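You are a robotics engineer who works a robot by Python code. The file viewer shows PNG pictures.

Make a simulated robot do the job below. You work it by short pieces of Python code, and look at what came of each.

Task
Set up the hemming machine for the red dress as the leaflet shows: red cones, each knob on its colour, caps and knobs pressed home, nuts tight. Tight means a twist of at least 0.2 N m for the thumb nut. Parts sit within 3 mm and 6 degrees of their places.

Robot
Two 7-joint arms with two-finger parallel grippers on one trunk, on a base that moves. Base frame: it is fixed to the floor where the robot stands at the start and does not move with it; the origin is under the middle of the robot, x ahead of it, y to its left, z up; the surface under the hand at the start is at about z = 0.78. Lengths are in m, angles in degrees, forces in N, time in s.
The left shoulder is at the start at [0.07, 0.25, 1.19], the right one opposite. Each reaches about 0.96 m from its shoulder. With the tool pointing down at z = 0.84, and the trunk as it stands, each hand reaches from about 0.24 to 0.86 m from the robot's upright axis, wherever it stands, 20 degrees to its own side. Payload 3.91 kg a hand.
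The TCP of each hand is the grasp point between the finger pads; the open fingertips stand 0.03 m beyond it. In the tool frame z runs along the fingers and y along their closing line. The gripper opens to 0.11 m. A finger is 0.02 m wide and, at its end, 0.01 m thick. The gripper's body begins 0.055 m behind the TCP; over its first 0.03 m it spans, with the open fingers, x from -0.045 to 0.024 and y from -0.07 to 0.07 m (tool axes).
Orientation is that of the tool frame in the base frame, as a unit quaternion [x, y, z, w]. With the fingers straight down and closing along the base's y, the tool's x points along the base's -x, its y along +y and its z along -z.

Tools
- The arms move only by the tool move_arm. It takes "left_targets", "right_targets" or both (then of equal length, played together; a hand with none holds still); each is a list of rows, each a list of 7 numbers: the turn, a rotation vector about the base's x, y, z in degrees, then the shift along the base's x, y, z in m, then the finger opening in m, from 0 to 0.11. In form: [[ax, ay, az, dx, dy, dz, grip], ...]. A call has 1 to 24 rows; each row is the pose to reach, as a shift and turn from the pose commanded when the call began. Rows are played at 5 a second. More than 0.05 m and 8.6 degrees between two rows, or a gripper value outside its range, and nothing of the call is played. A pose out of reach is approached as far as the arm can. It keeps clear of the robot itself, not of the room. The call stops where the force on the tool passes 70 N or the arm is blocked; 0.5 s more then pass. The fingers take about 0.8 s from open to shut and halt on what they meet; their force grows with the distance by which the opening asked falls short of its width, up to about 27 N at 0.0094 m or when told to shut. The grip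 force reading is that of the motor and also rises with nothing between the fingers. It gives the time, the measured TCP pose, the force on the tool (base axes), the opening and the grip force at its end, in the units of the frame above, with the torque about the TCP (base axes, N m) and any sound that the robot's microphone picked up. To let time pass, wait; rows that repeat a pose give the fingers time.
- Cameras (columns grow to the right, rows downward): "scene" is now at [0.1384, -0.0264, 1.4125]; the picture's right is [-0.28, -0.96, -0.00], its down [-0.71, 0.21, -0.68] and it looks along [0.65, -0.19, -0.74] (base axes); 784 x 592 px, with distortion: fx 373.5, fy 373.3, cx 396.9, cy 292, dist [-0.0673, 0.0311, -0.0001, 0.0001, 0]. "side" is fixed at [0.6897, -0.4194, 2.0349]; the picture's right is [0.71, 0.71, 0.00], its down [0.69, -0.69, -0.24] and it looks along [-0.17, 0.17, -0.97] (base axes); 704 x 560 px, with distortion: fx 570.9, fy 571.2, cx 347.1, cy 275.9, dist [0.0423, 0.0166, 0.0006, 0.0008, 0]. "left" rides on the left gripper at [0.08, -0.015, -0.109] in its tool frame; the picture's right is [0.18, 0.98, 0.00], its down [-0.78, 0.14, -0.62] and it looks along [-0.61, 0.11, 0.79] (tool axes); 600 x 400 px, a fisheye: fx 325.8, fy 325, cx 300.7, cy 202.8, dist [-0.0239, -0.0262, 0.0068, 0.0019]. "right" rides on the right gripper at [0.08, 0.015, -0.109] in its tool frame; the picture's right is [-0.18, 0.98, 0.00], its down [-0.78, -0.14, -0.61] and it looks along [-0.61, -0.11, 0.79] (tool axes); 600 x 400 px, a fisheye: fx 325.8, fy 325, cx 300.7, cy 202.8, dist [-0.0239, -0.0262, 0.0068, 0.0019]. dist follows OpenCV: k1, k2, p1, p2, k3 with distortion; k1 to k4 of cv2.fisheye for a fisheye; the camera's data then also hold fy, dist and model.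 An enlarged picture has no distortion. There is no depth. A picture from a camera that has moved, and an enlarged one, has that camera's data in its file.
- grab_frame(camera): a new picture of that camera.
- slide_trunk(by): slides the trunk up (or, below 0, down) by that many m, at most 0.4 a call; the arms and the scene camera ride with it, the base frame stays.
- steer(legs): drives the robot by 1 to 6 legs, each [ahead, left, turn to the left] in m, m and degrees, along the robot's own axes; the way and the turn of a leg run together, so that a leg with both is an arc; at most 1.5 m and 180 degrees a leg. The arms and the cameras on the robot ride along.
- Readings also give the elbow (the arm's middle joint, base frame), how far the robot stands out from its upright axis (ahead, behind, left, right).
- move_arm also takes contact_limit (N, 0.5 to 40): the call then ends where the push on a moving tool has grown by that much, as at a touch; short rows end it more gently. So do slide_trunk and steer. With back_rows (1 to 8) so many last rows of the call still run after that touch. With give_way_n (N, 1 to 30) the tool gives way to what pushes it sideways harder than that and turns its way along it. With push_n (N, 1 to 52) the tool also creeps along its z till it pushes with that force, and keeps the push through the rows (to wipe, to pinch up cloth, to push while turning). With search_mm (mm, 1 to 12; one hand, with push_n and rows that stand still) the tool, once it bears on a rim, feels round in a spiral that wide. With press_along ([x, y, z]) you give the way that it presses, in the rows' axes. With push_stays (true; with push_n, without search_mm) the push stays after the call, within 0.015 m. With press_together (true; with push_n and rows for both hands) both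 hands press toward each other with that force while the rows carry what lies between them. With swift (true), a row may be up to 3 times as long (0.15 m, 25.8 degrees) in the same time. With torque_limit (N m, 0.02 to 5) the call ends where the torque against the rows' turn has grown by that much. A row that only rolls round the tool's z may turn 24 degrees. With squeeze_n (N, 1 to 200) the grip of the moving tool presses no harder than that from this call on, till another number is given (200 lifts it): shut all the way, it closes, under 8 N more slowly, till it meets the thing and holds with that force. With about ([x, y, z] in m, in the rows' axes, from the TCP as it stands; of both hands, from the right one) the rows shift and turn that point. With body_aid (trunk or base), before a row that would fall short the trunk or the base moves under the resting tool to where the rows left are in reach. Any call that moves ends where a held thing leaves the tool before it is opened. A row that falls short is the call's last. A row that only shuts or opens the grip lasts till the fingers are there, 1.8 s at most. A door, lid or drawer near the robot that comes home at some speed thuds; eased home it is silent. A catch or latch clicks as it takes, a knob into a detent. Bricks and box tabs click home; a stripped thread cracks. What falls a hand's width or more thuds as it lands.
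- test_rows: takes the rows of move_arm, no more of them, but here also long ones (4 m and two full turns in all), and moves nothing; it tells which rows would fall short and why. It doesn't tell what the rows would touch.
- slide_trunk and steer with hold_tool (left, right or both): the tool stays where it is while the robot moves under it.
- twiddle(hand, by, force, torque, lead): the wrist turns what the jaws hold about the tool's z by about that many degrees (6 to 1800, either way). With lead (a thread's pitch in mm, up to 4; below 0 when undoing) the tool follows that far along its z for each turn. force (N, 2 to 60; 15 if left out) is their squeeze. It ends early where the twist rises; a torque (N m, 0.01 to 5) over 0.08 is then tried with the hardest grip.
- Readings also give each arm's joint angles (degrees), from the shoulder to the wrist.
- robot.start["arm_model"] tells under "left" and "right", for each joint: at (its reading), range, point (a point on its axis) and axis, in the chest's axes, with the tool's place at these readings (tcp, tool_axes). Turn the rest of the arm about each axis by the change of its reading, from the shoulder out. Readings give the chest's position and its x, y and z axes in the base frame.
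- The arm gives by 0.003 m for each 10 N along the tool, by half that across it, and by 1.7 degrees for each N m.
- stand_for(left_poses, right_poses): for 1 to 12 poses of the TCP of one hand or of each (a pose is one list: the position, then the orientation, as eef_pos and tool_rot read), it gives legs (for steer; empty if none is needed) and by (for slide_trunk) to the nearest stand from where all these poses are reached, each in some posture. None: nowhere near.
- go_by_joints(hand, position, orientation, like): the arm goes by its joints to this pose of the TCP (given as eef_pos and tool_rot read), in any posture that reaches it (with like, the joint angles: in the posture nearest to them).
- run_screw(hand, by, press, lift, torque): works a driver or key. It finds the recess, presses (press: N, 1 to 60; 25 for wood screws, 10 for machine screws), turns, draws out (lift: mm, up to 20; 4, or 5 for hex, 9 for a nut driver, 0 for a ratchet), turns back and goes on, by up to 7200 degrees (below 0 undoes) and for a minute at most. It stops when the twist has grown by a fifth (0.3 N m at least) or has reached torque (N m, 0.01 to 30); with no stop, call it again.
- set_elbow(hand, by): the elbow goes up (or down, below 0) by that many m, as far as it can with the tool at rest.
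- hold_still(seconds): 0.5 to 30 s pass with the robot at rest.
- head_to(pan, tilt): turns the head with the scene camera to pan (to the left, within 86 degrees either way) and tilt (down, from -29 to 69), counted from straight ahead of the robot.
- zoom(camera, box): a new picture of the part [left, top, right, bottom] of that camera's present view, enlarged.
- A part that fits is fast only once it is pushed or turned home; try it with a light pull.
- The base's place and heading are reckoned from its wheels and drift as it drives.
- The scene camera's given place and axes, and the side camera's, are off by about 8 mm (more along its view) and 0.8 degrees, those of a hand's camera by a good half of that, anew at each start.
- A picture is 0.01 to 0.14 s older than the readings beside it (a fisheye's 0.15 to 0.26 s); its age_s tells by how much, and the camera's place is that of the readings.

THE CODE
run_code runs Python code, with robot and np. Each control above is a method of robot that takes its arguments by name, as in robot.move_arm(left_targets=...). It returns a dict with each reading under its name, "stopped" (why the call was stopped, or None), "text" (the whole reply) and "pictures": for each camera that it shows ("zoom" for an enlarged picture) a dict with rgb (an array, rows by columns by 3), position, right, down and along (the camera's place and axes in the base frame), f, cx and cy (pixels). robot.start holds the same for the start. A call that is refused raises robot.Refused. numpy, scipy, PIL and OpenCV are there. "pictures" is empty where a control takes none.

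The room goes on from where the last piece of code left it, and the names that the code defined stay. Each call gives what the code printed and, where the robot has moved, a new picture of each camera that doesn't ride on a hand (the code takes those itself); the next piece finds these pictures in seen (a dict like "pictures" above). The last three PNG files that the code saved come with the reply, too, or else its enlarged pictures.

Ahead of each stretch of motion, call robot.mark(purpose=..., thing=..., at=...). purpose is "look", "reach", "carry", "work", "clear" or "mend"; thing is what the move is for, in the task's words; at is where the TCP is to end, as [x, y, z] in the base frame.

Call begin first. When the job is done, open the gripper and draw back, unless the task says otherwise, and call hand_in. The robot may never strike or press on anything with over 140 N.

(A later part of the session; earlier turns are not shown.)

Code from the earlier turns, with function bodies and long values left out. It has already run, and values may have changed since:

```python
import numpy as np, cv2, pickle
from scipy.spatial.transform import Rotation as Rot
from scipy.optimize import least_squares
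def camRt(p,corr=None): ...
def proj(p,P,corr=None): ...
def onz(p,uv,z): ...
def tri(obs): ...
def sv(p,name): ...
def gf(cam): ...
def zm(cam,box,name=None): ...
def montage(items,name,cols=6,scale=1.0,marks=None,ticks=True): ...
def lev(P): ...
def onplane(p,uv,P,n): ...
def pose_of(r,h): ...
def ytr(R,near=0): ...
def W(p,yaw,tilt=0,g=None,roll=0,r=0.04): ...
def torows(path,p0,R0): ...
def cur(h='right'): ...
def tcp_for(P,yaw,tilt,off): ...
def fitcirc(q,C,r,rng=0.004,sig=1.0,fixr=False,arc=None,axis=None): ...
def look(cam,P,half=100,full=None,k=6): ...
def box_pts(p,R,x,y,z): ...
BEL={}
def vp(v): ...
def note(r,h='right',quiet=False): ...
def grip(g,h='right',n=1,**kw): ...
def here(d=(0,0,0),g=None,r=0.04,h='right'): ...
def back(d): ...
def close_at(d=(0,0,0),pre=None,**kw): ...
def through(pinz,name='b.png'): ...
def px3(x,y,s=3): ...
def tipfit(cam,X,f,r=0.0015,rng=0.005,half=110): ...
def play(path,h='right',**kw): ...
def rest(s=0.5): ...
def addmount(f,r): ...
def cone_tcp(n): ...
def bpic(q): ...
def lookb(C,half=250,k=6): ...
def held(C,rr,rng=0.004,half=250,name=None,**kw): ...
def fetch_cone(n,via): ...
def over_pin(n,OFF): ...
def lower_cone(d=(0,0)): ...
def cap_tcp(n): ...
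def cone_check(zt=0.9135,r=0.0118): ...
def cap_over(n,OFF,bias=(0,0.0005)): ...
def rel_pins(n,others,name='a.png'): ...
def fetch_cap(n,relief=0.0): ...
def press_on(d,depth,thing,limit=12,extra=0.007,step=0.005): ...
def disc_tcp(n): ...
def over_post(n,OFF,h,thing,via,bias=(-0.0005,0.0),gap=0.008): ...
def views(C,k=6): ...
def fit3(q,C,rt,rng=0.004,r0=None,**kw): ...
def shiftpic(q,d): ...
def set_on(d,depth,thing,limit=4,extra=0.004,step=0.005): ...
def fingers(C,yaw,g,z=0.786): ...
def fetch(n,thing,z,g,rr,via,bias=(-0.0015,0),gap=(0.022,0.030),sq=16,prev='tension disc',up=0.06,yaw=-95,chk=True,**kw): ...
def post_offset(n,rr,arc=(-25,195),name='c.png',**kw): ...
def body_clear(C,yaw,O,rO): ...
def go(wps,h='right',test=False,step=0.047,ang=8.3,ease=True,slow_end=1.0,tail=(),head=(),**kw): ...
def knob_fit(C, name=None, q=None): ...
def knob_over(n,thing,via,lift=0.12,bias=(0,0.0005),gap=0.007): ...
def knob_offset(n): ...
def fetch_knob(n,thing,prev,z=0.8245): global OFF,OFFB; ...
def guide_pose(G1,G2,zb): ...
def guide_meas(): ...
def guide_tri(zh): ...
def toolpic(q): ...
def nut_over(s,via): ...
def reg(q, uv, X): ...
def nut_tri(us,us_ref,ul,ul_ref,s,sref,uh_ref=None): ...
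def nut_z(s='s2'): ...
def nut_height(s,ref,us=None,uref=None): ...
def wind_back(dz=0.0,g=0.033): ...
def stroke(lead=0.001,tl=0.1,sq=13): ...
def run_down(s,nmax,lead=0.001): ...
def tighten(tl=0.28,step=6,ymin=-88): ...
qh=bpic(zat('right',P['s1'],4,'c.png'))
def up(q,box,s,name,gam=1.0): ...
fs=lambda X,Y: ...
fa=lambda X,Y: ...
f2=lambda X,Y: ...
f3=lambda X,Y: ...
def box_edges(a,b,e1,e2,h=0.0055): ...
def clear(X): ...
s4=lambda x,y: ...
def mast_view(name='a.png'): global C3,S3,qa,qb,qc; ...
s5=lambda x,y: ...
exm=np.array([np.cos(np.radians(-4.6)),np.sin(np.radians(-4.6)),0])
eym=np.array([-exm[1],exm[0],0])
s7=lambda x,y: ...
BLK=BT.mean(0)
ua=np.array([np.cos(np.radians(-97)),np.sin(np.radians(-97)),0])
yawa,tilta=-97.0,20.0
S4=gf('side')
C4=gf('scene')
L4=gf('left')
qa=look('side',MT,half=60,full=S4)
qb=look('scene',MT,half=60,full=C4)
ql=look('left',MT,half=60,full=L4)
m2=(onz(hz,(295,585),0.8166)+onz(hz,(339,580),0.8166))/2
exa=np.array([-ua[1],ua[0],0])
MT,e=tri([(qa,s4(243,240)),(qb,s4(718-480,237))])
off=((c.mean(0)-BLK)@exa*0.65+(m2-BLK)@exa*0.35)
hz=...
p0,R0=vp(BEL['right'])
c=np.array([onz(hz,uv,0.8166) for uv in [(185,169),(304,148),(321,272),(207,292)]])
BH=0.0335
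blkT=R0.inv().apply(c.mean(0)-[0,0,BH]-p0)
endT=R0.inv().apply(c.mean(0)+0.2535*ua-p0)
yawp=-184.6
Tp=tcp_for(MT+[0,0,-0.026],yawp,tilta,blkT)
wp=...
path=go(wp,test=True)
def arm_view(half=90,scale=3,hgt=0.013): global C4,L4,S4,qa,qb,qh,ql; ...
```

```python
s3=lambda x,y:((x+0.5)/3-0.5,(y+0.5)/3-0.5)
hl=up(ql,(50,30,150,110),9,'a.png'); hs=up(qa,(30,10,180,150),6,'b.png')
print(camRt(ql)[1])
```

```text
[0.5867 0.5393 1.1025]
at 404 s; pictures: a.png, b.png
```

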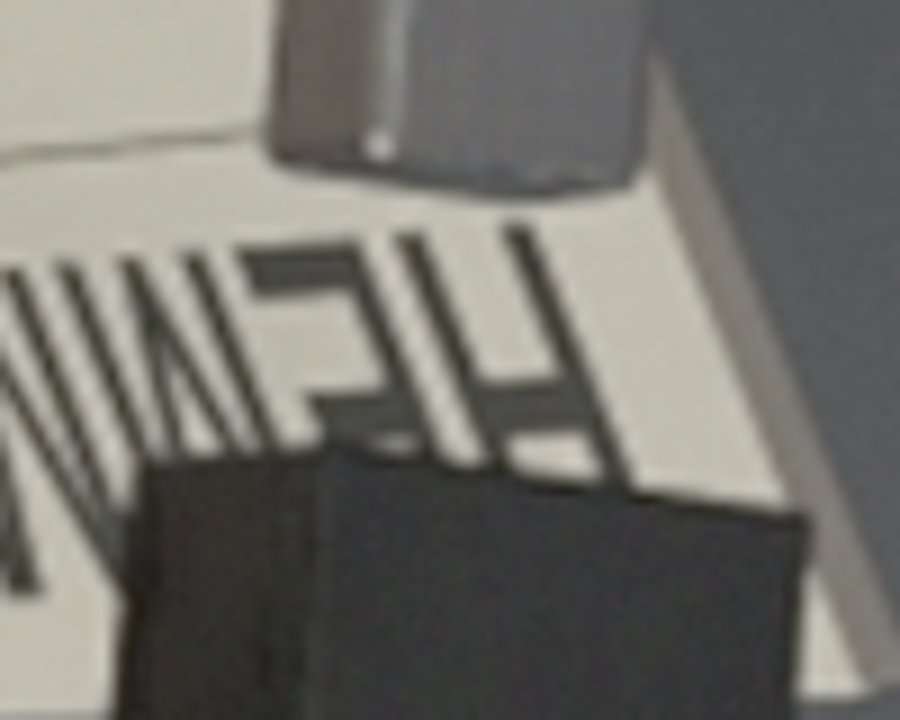

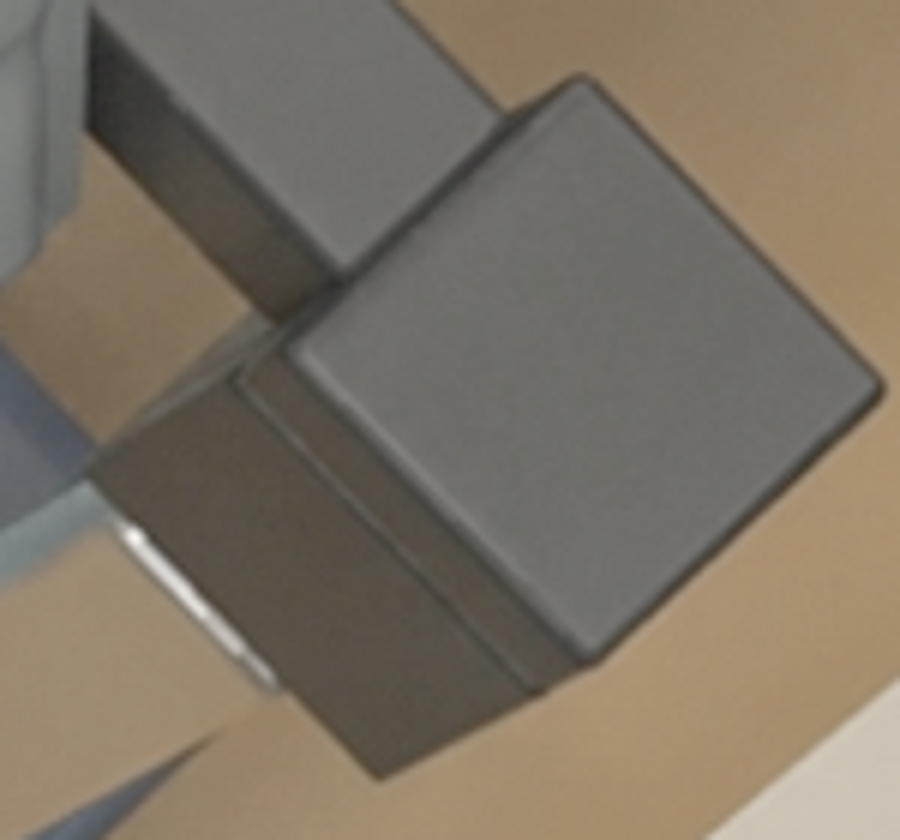

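```python
def sq(C,h,a,b_): return C+h*(a*exm+b_*eym)
def fit_block(left_m,left_b,side_b,side_t):
    # left_m: mast top corners (-,-),(+,+); left_b: block bottom (-,-),(-,+),(+,+); side_b: (-,-),(+,-); side_t: (-,+),(+,+),(+,-),(-,-)
    q2=reg(ql,np.mean(left_m,0),MT)
    def res(x):
        C=MT+x[:3]/1000; R=Rot.from_rotvec(np.radians(x[3:6])); o=[]
        f=lambda a,b_,k:C+R.apply(0.01*(a*exm+b_*eym)+[0,0,k])
        for uv,(a,b_) in zip(left_b,((-1,-1),(-1,1),(1,1))): o+=list(proj(q2,f(a,b_,0))-uv)
        for uv,(a,b_) in zip(side_b,((-1,-1),(1,-1))): o+=list(proj(qa,f(a,b_,0))-uv)
        for uv,(a,b_) in zip(side_t,((-1,1),(1,1),(1,-1),(-1,-1))): o+=list(proj(qa,f(a,b_,BH))-uv)
        return np.r_[o,x[3:5]*0.7]
    s=least_squares(res,[0,0,13,0,0,0]); print('offset mm',s.x[:3].round(2),'rot',s.x[3:].round(2),'rms',np.sqrt(np.mean(s.fun**2)).round(2)); return s.x
xb=fit_block([hl(265,160),hl(643,186)],[hl(141,464),hl(325,443),hl(812,517)],[hs(82,470),hs(380,783)],[hs(583,66),hs(890,386),hs(595,666),hs(287,345)])
print(proj(qa,np.array([sq(MT,0.0056,-1,-1),sq(MT,0.0056,1,-1)])),hs(115,522),hs(278,695))
# far end of the bar
p1,R1=vp(BEL['right']); Xe=p1+R1.apply(endT); print(Xe)
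qe=look('side',Xe,half=50,full=S4); qf=look('scene',Xe,half=50,full=C4)
pe=np.array([Xe+0.00565*eym,Xe-0.00565*eym])
for q in (qe,qf): q['rgb']=np.clip((q['rgb']/255.)**0.6*255,0,255).astype(np.uint8)
montage([('side',qe),('scene',qf)],'a.png',cols=2,scale=5,marks={'side':proj(qe,pe),'scene':proj(qf,pe)})
```

```text
offset mm [ 1.19  1.18 12.31] rot [-0.1  -0.44  0.24] rms 0.49
[[ 47.5822  96.8421]
 [ 74.8646 125.6067]] (48.75, 96.58333333333333) (75.91666666666666, 125.41666666666667)
[ 0.5347 -0.0675  1.0819]
at 404 s; pictures: a.png
```

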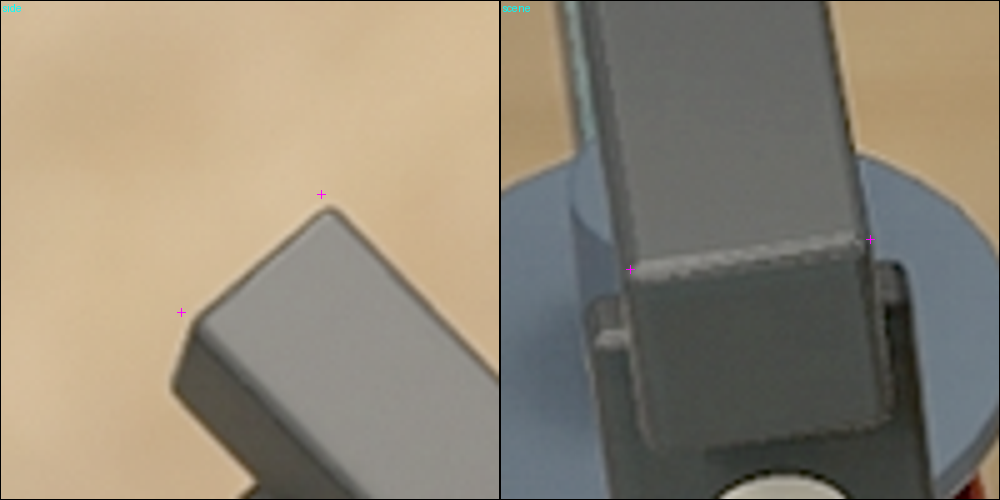

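```python
b=BEL['right'].copy()
rows=[np.r_[b[:3]+[-0.0011,-0.0011,-d],b[3:],0.0] for d in (0.004,0.0075,0.0095,0.0095)]
r=play(np.array(rows))
arm_view(hgt=0.003)
hl=up(ql,(50,20,150,100),9,'a.png'); hs=up(qa,(20,15,170,155),6,'b.png')
```

```text
t 404.4 stop None pos [ 0.749  -0.0844  1.0796] ytr [-184.3    20.17    0.05] read-bel [ 2.1  0.2 -2.2] F [-0.5, 0.1, -0.6] M [0.0, -0.04, 0.04] gap 0.0114 gf 26.5 q [  87.   20.  -78.   76. -113.   89.   58.]
at 404 s; pictures: scene, side, a.png, b.png
```

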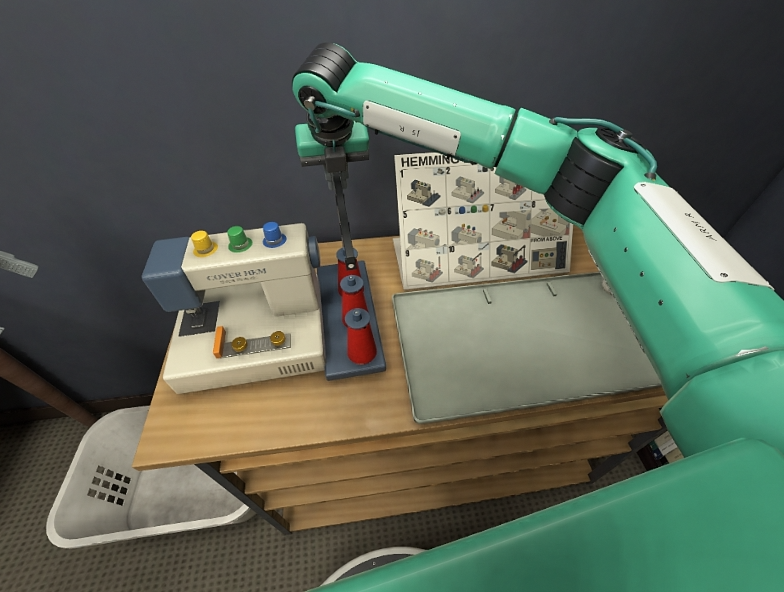

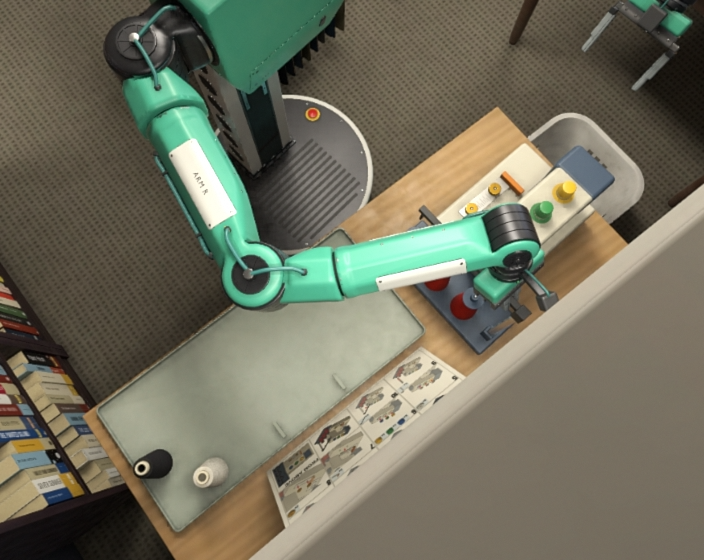

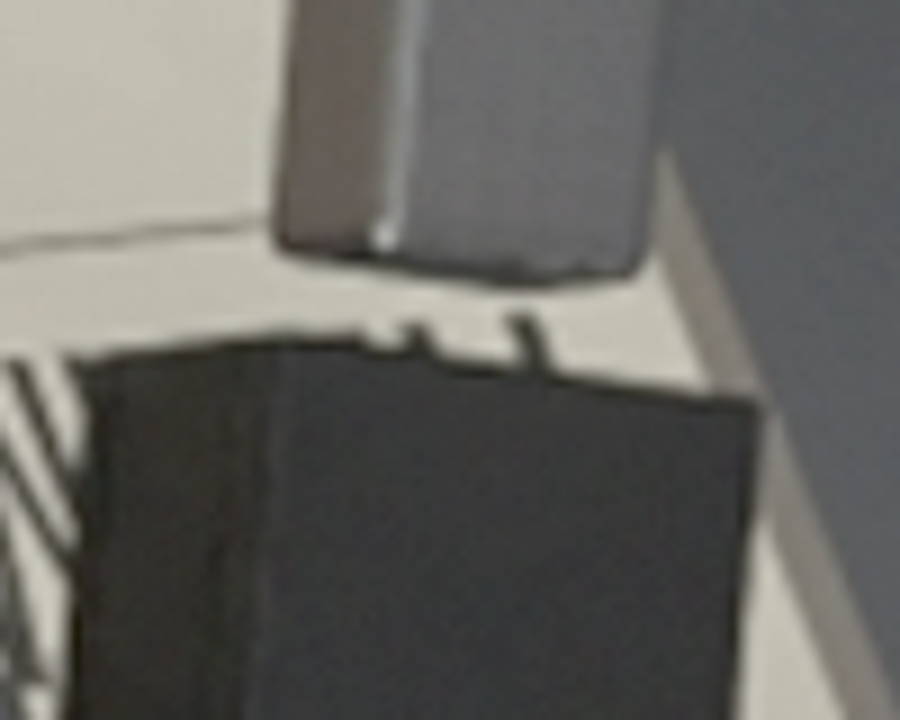

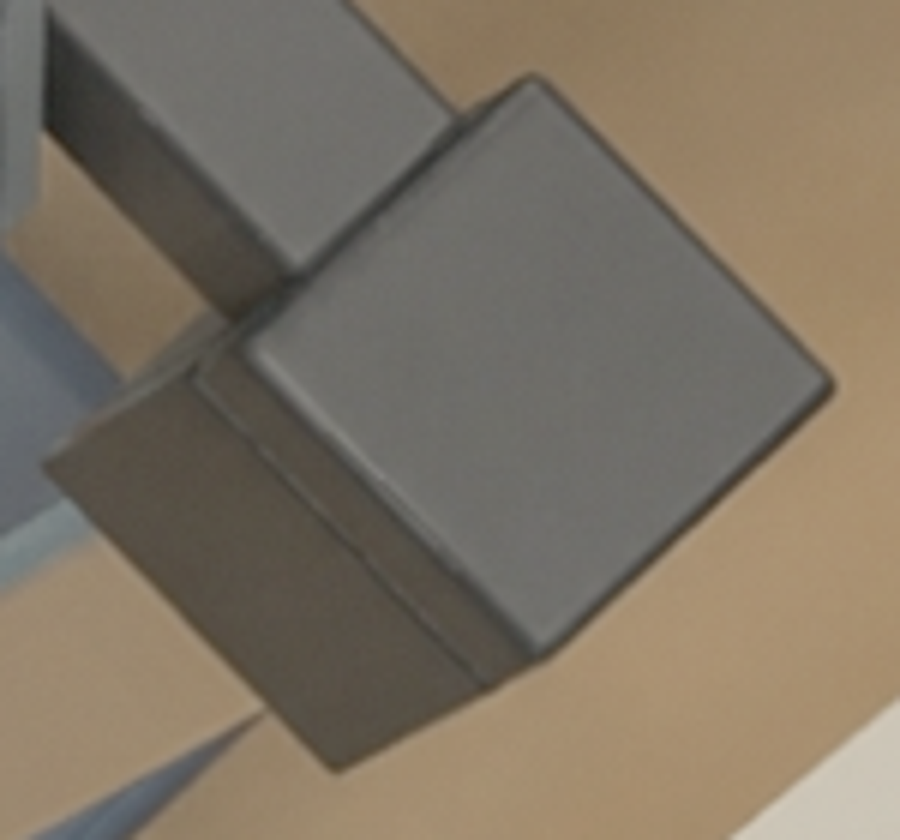

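```python
xb=fit_block([hl(271,248),hl(648,274)],[hl(95,360),hl(277,335),hl(765,405)],[hs(40,464),hs(336,776)],[hs(535,67),hs(840,385),hs(545,662),hs(242,344)])
```

```text
offset mm [-0.94 -0.76  4.84] rot [-0.02 -0.16  0.3 ] rms 0.44
at 404 s; pictures: none, as the robot has not moved
```

```python
arm_view(hgt=0.003)
hl=up(ql,(50,20,150,100),9,'a.png'); hs=up(qa,(20,15,170,155),6,'b.png')
```

```text
at 404 s; pictures: a.png, b.png
```

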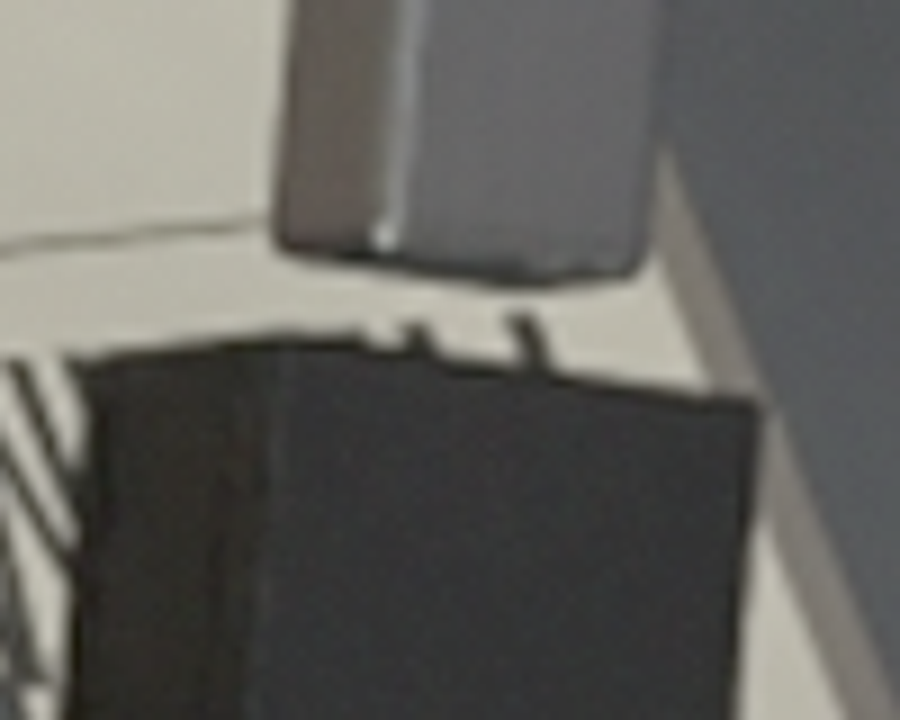

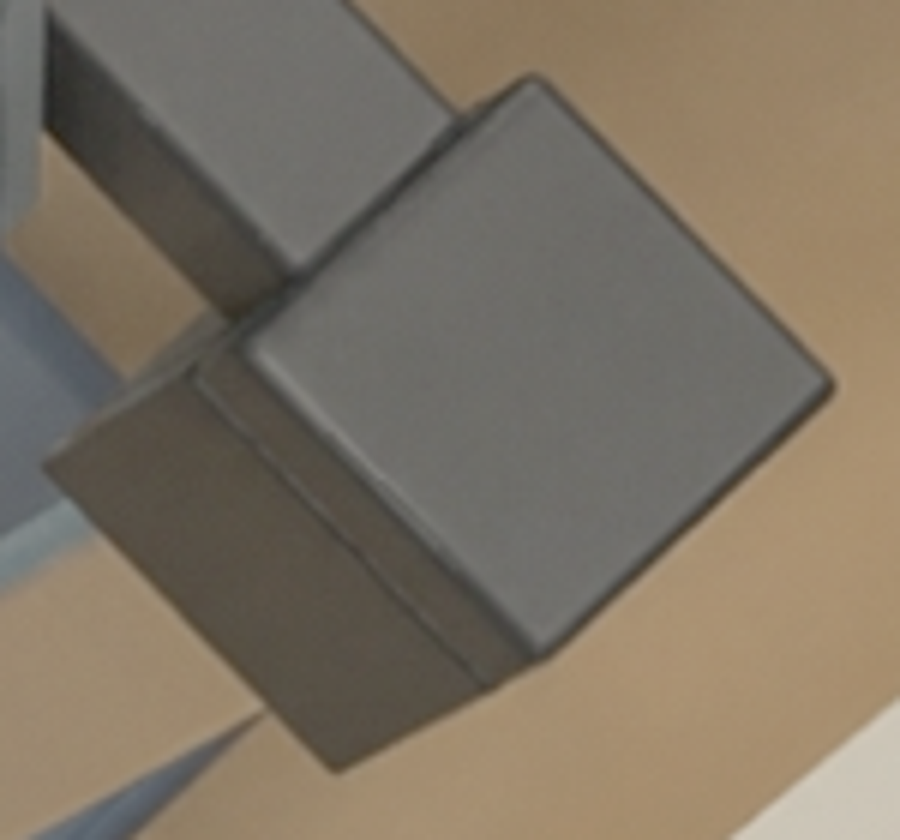

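```python
r=rest(0.5)
arm_view(hgt=0.003)
hl=up(ql,(50,20,150,100),9,'a.png'); hs=up(qa,(20,15,170,155),6,'b.png')
```

```text
t 404.9 stop None pos [ 0.7489 -0.0846  1.0797] ytr [-184.32   20.17   -0.07] read-bel [ 2.  -0.  -2.1] F [0.2, 0.0, -0.9] M [0.02, -0.01, 0.03] gap 0.0114 gf 26.8 q [  87.   20.  -78.   76. -113.   89.   58.]
at 405 s; pictures: scene, side, a.png, b.png
```

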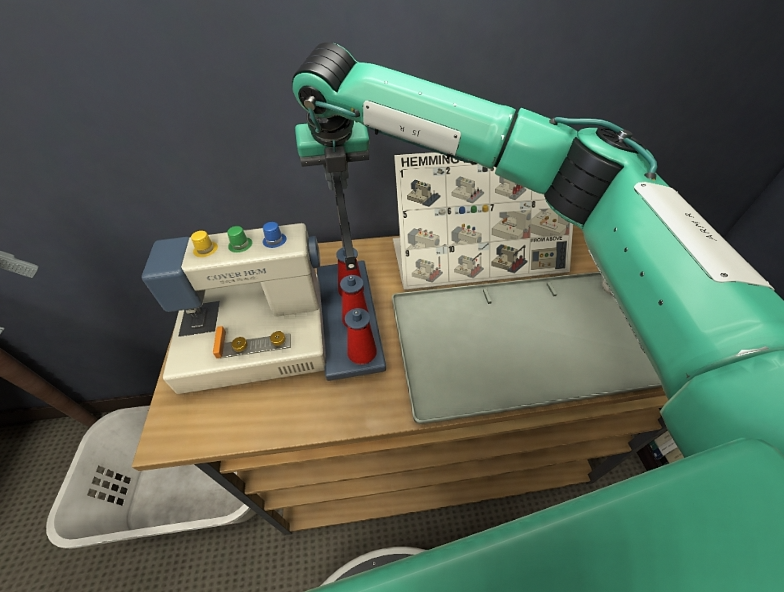

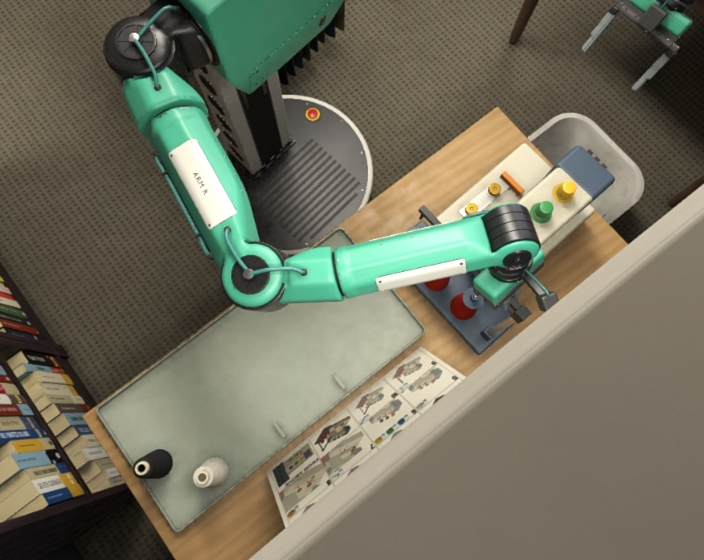

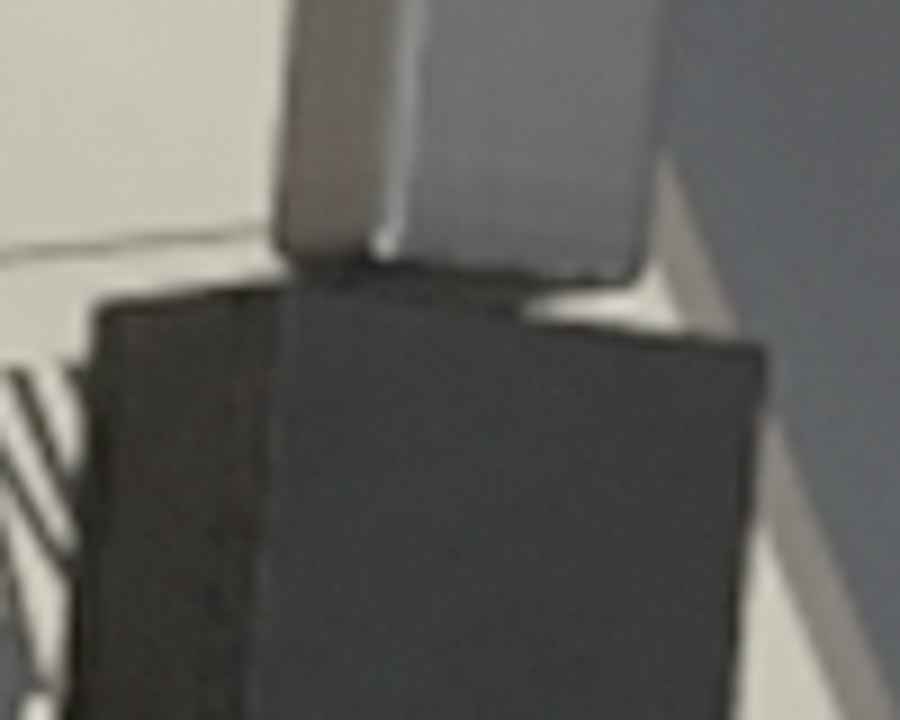

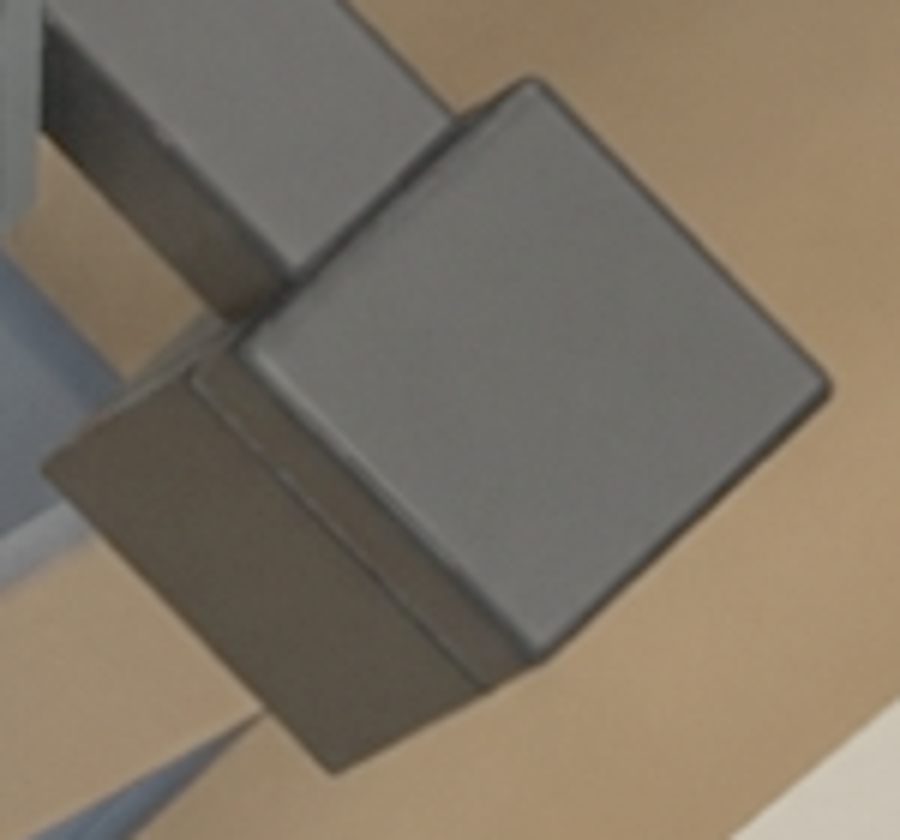

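```python
xb=fit_block([hl(271,257),hl(648,283)],[hl(97,304),hl(281,280),hl(769,347)],[hs(38,466),hs(333,778)],[hs(532,69),hs(838,387),hs(542,664),hs(239,346)])
if np.abs(xb[:2]).max()<1.3:
    b=BEL['right'].copy(); gap=xb[2]/1000; sh=np.r_[-xb[:2]/1000*0.8,0]
    robot.mark(purpose='carry',thing='thread arm',at=(b[:3]+sh-[0,0,gap+0.026]).tolist())
    dz=np.r_[0.0008,0.002,0.0033,0.005,0.008,np.arange(0.013,0.0385,0.005)]
    r=play(np.array([np.r_[b[:3]+sh-[0,0,d],b[3:],0.0] for d in dz]),contact_limit=6)
    print('depth on mast',b[2]-BEL['right'][2]-gap)
    arm_view(hgt=-0.026)
```

```text
offset mm [-0.97 -0.17  2.38] rot [-0.17  0.24  0.61] rms 0.33
t 407.7 stop stopped in row 11 (right hand): the force on the tool changed by as much as was asked; the commanded pose now lies on the row's line, as far along as the tool got pos [ 0.7509 -0.0839  1.0522] ytr [-184.32   20.17   -0.07] read-bel [ 3.2  0.5 -2.1] F [0.9, -0.1, 0.7] M [-0.02, -0.07, -0.02] gap 0.0114 gf 27.2 q [  85.   20.  -79.   76. -114.   87.   58.]
   TEXT: ["stopped in row 11 (right hand): the force on the tool changed by as much as was asked; the commanded pose now lies on the row's line, as far along as the tool got"]
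depth on mast 0.025114138966715577
at 408 s; pictures: scene, side, a.png, b.png
```

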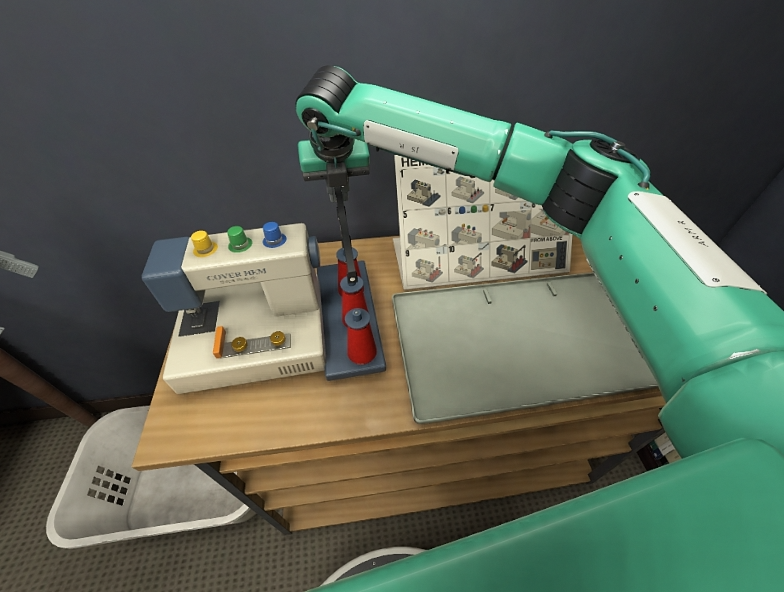

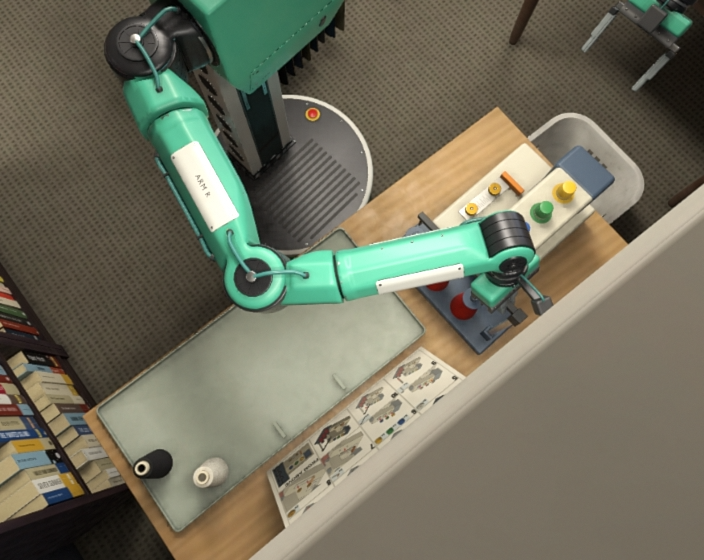

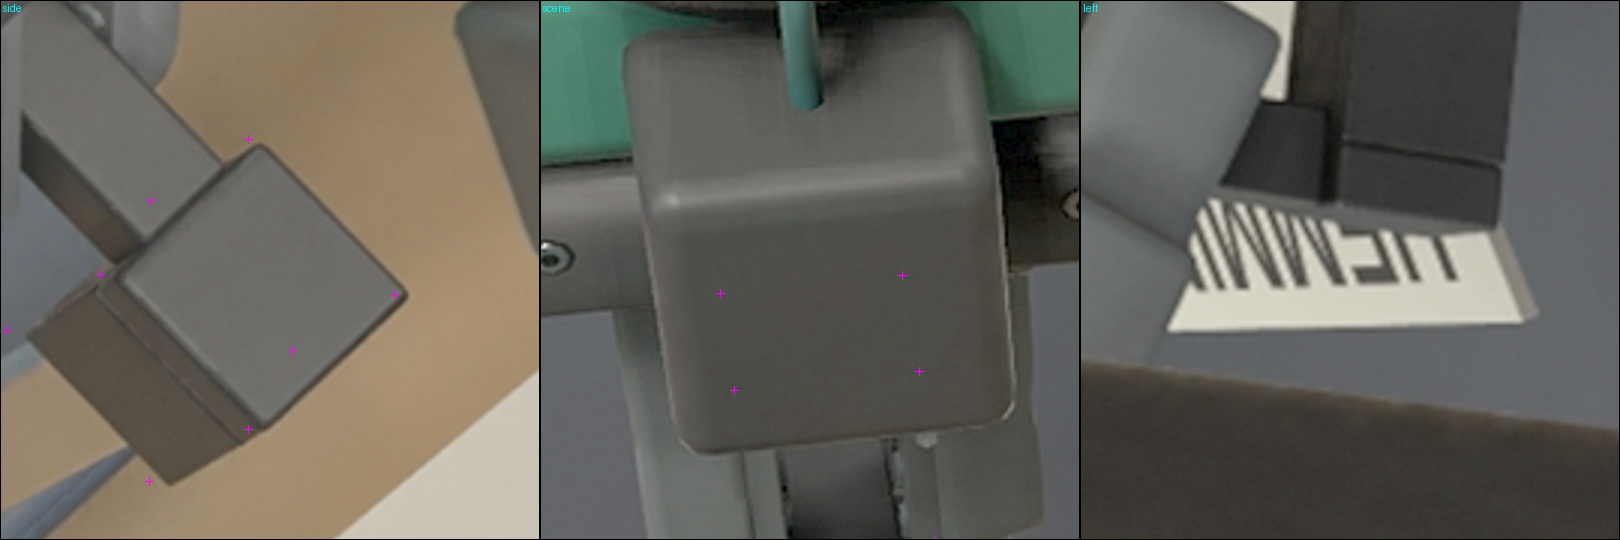

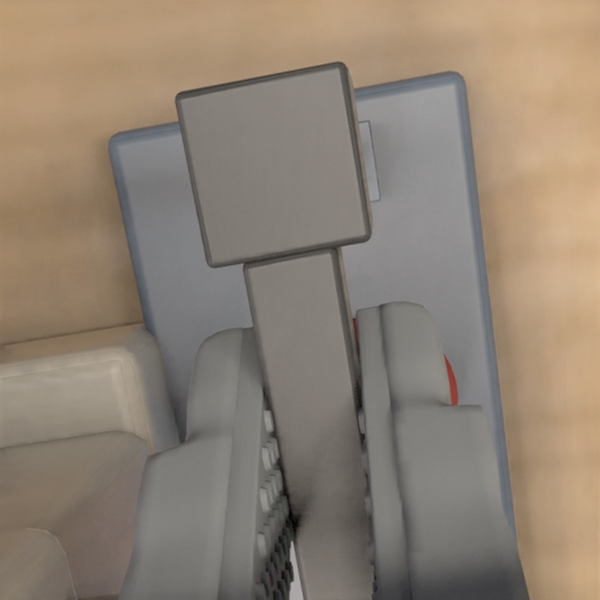

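```python
ql_home=ql; 
Lw=look('left',MT+[0,0,-0.012],half=90,full=L4); Lw['rgb']=np.clip((Lw['rgb']/255.)**0.6*255,0,255).astype(np.uint8)
hl2=up(Lw,(30,10,170,150),6,'a.png'); hs=up(qa,(0,35,150,175),6,'b.png')
print(proj(Lw,MT), proj(ql,MT), np.mean([hl(271,257),hl(648,283)],0))
```

```text
[ 86.4425 123.3529] [94.2415 47.3949] [100.6111  49.5556]
at 408 s; pictures: a.png, b.png
```

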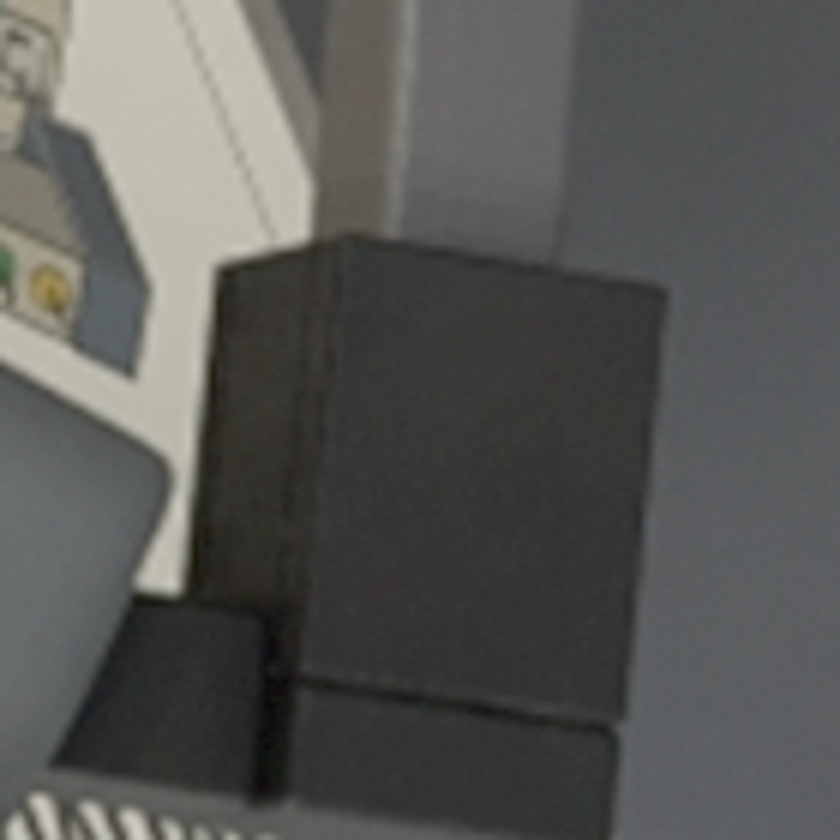

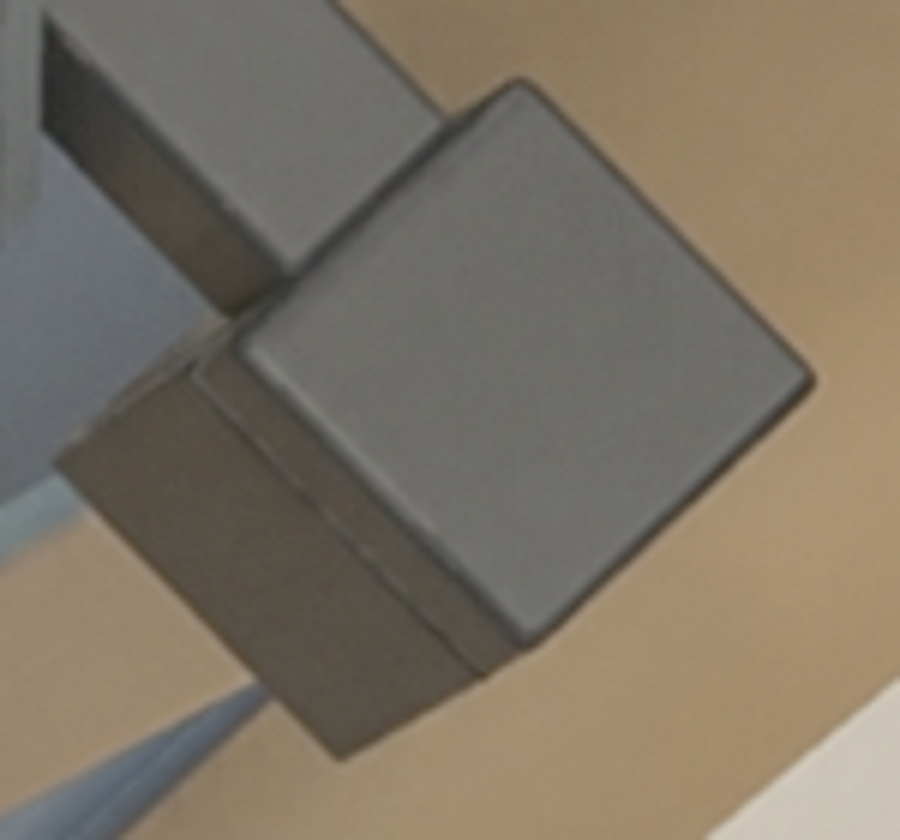

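```python
dpx=np.mean([hl(271,257),hl(648,283)],0)-proj(ql,MT)
q2=reg(Lw,proj(Lw,MT)+dpx,MT)
Pl=MT+0.01*eym
for nm,uv in (('bottom',(345,235)),('bottom',(670,290)),('seam',(298,680)),('seam',(622,722))):
    X=onplane(q2,hl2(*uv),Pl,eym); print(nm,((X-MT)*1000).round(1))
print(tri([(q2,hl2(217,268)),(qa,hs(52,463))])[0]-MT)
```

```text
bottom [ -8.   10.7 -25.1]
bottom [ 12.3   9.  -25. ]
seam [-8.4 10.7  0.9]
seam [11.6  9.1  0.5]
[-0.0094 -0.0087 -0.0248]
at 408 s; pictures: none, as the robot has not moved
```

```python
b=BEL['right'].copy()
robot.mark(purpose='work',thing='thread arm',at=(b[:3]-[0,0,0.001]).tolist())
r=play(np.array([np.r_[b[:3]+[-0.0006,0,-d],b[3:],0.0] for d in (0.002,0.004,0.006)]),contact_limit=11)
print('went',b[2]-BEL['right'][2])
arm_view(hgt=-0.025)
```

```text
t 408.6 stop None pos [ 0.7491 -0.0835  1.0511] ytr [-184.33   20.86   -0.1 ] read-bel [2.  0.9 2.8] F [-0.4, -0.7, 9.5] M [-0.03, -0.26, 0.01] gap 0.0114 gf 27.5 q [  85.   20.  -79.   76. -115.   87.   59.]
went 0.006000000000000005
at 409 s; pictures: scene, side, a.png, b.png
```

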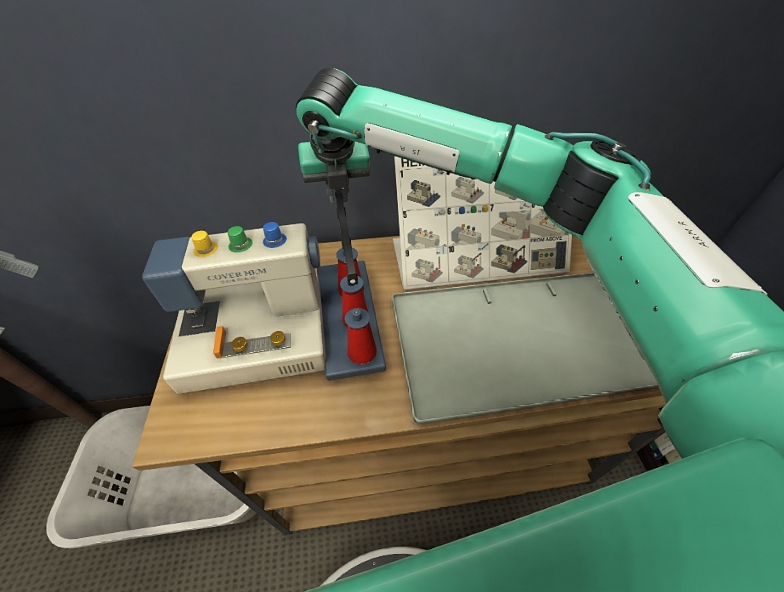

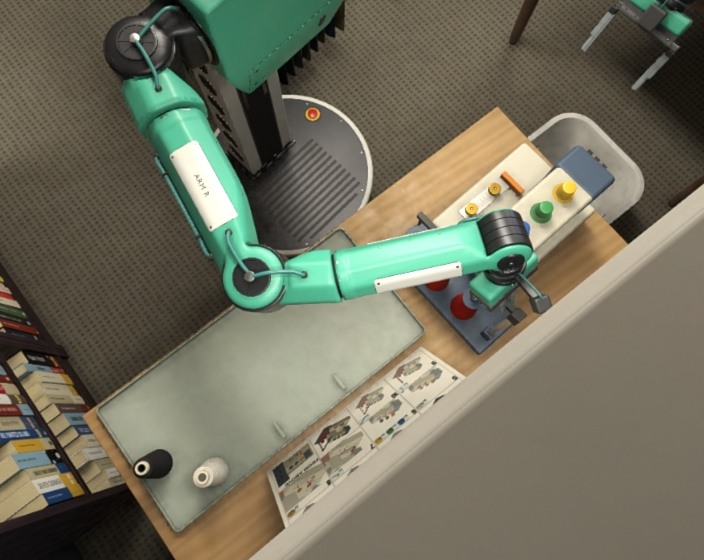

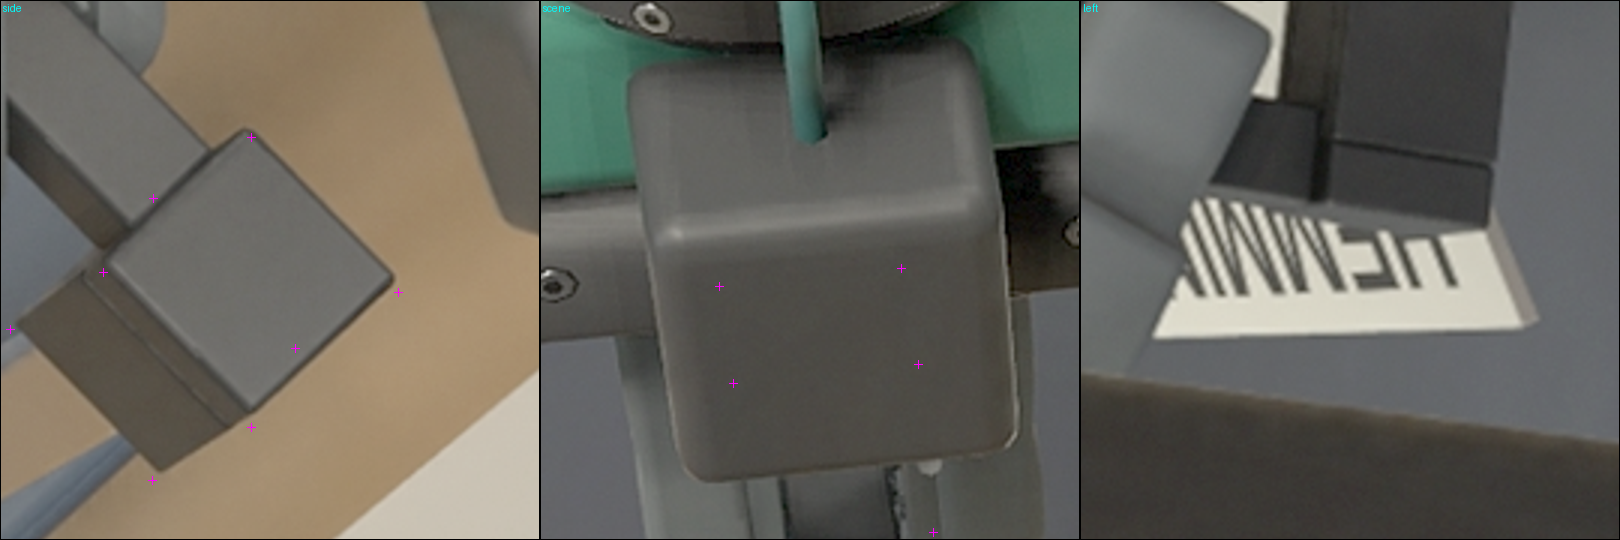

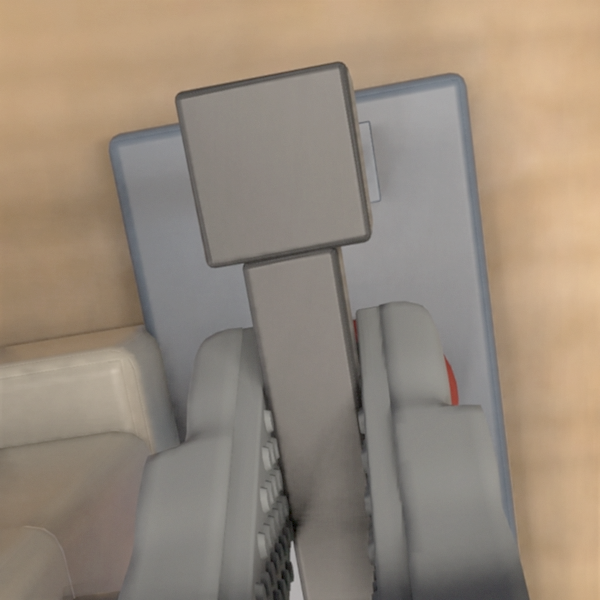

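```python
b=BEL['right'].copy()
robot.mark(purpose='clear',thing='thread arm',at=[0.60,-0.30,1.13])
r=play(np.array([np.r_[b[:3]+[0,0,0.005],b[3:],0.0],np.r_[b[:3]+[0,0,0.005],b[3:],0.036],np.r_[b[:3]+[0,0,0.005],b[3:],0.036]]))
arm_view(hgt=-0.025)
Xe=MT+[0,0,0.0085]-0.2535*exm
qe=look('side',Xe,half=70,full=S4); qf=look('scene',Xe,half=70,full=C4)
pe=np.array([Xe+0.00565*eym,Xe-0.00565*eym])
for q in (qe,qf): q['rgb']=np.clip((q['rgb']/255.)**0.6*255,0,255).astype(np.uint8)
montage([('side',qe),('scene',qf)],'c.png',cols=2,scale=4,marks={'side':proj(qe,pe),'scene':proj(qf,pe)})
```

```text
t 409.5 stop None pos [ 0.7499 -0.084   1.0504] ytr [-184.68   20.28   -0.14] read-bel [ 2.8  0.4 -2.9] F [0.7, 0.0, -0.1] M [0.02, -0.01, -0.01] gap 0.0362 gf 0.1 q [  85.   20.  -79.   76. -114.   87.   59.]
at 410 s; pictures: scene, side, a.png, b.png, c.png
```

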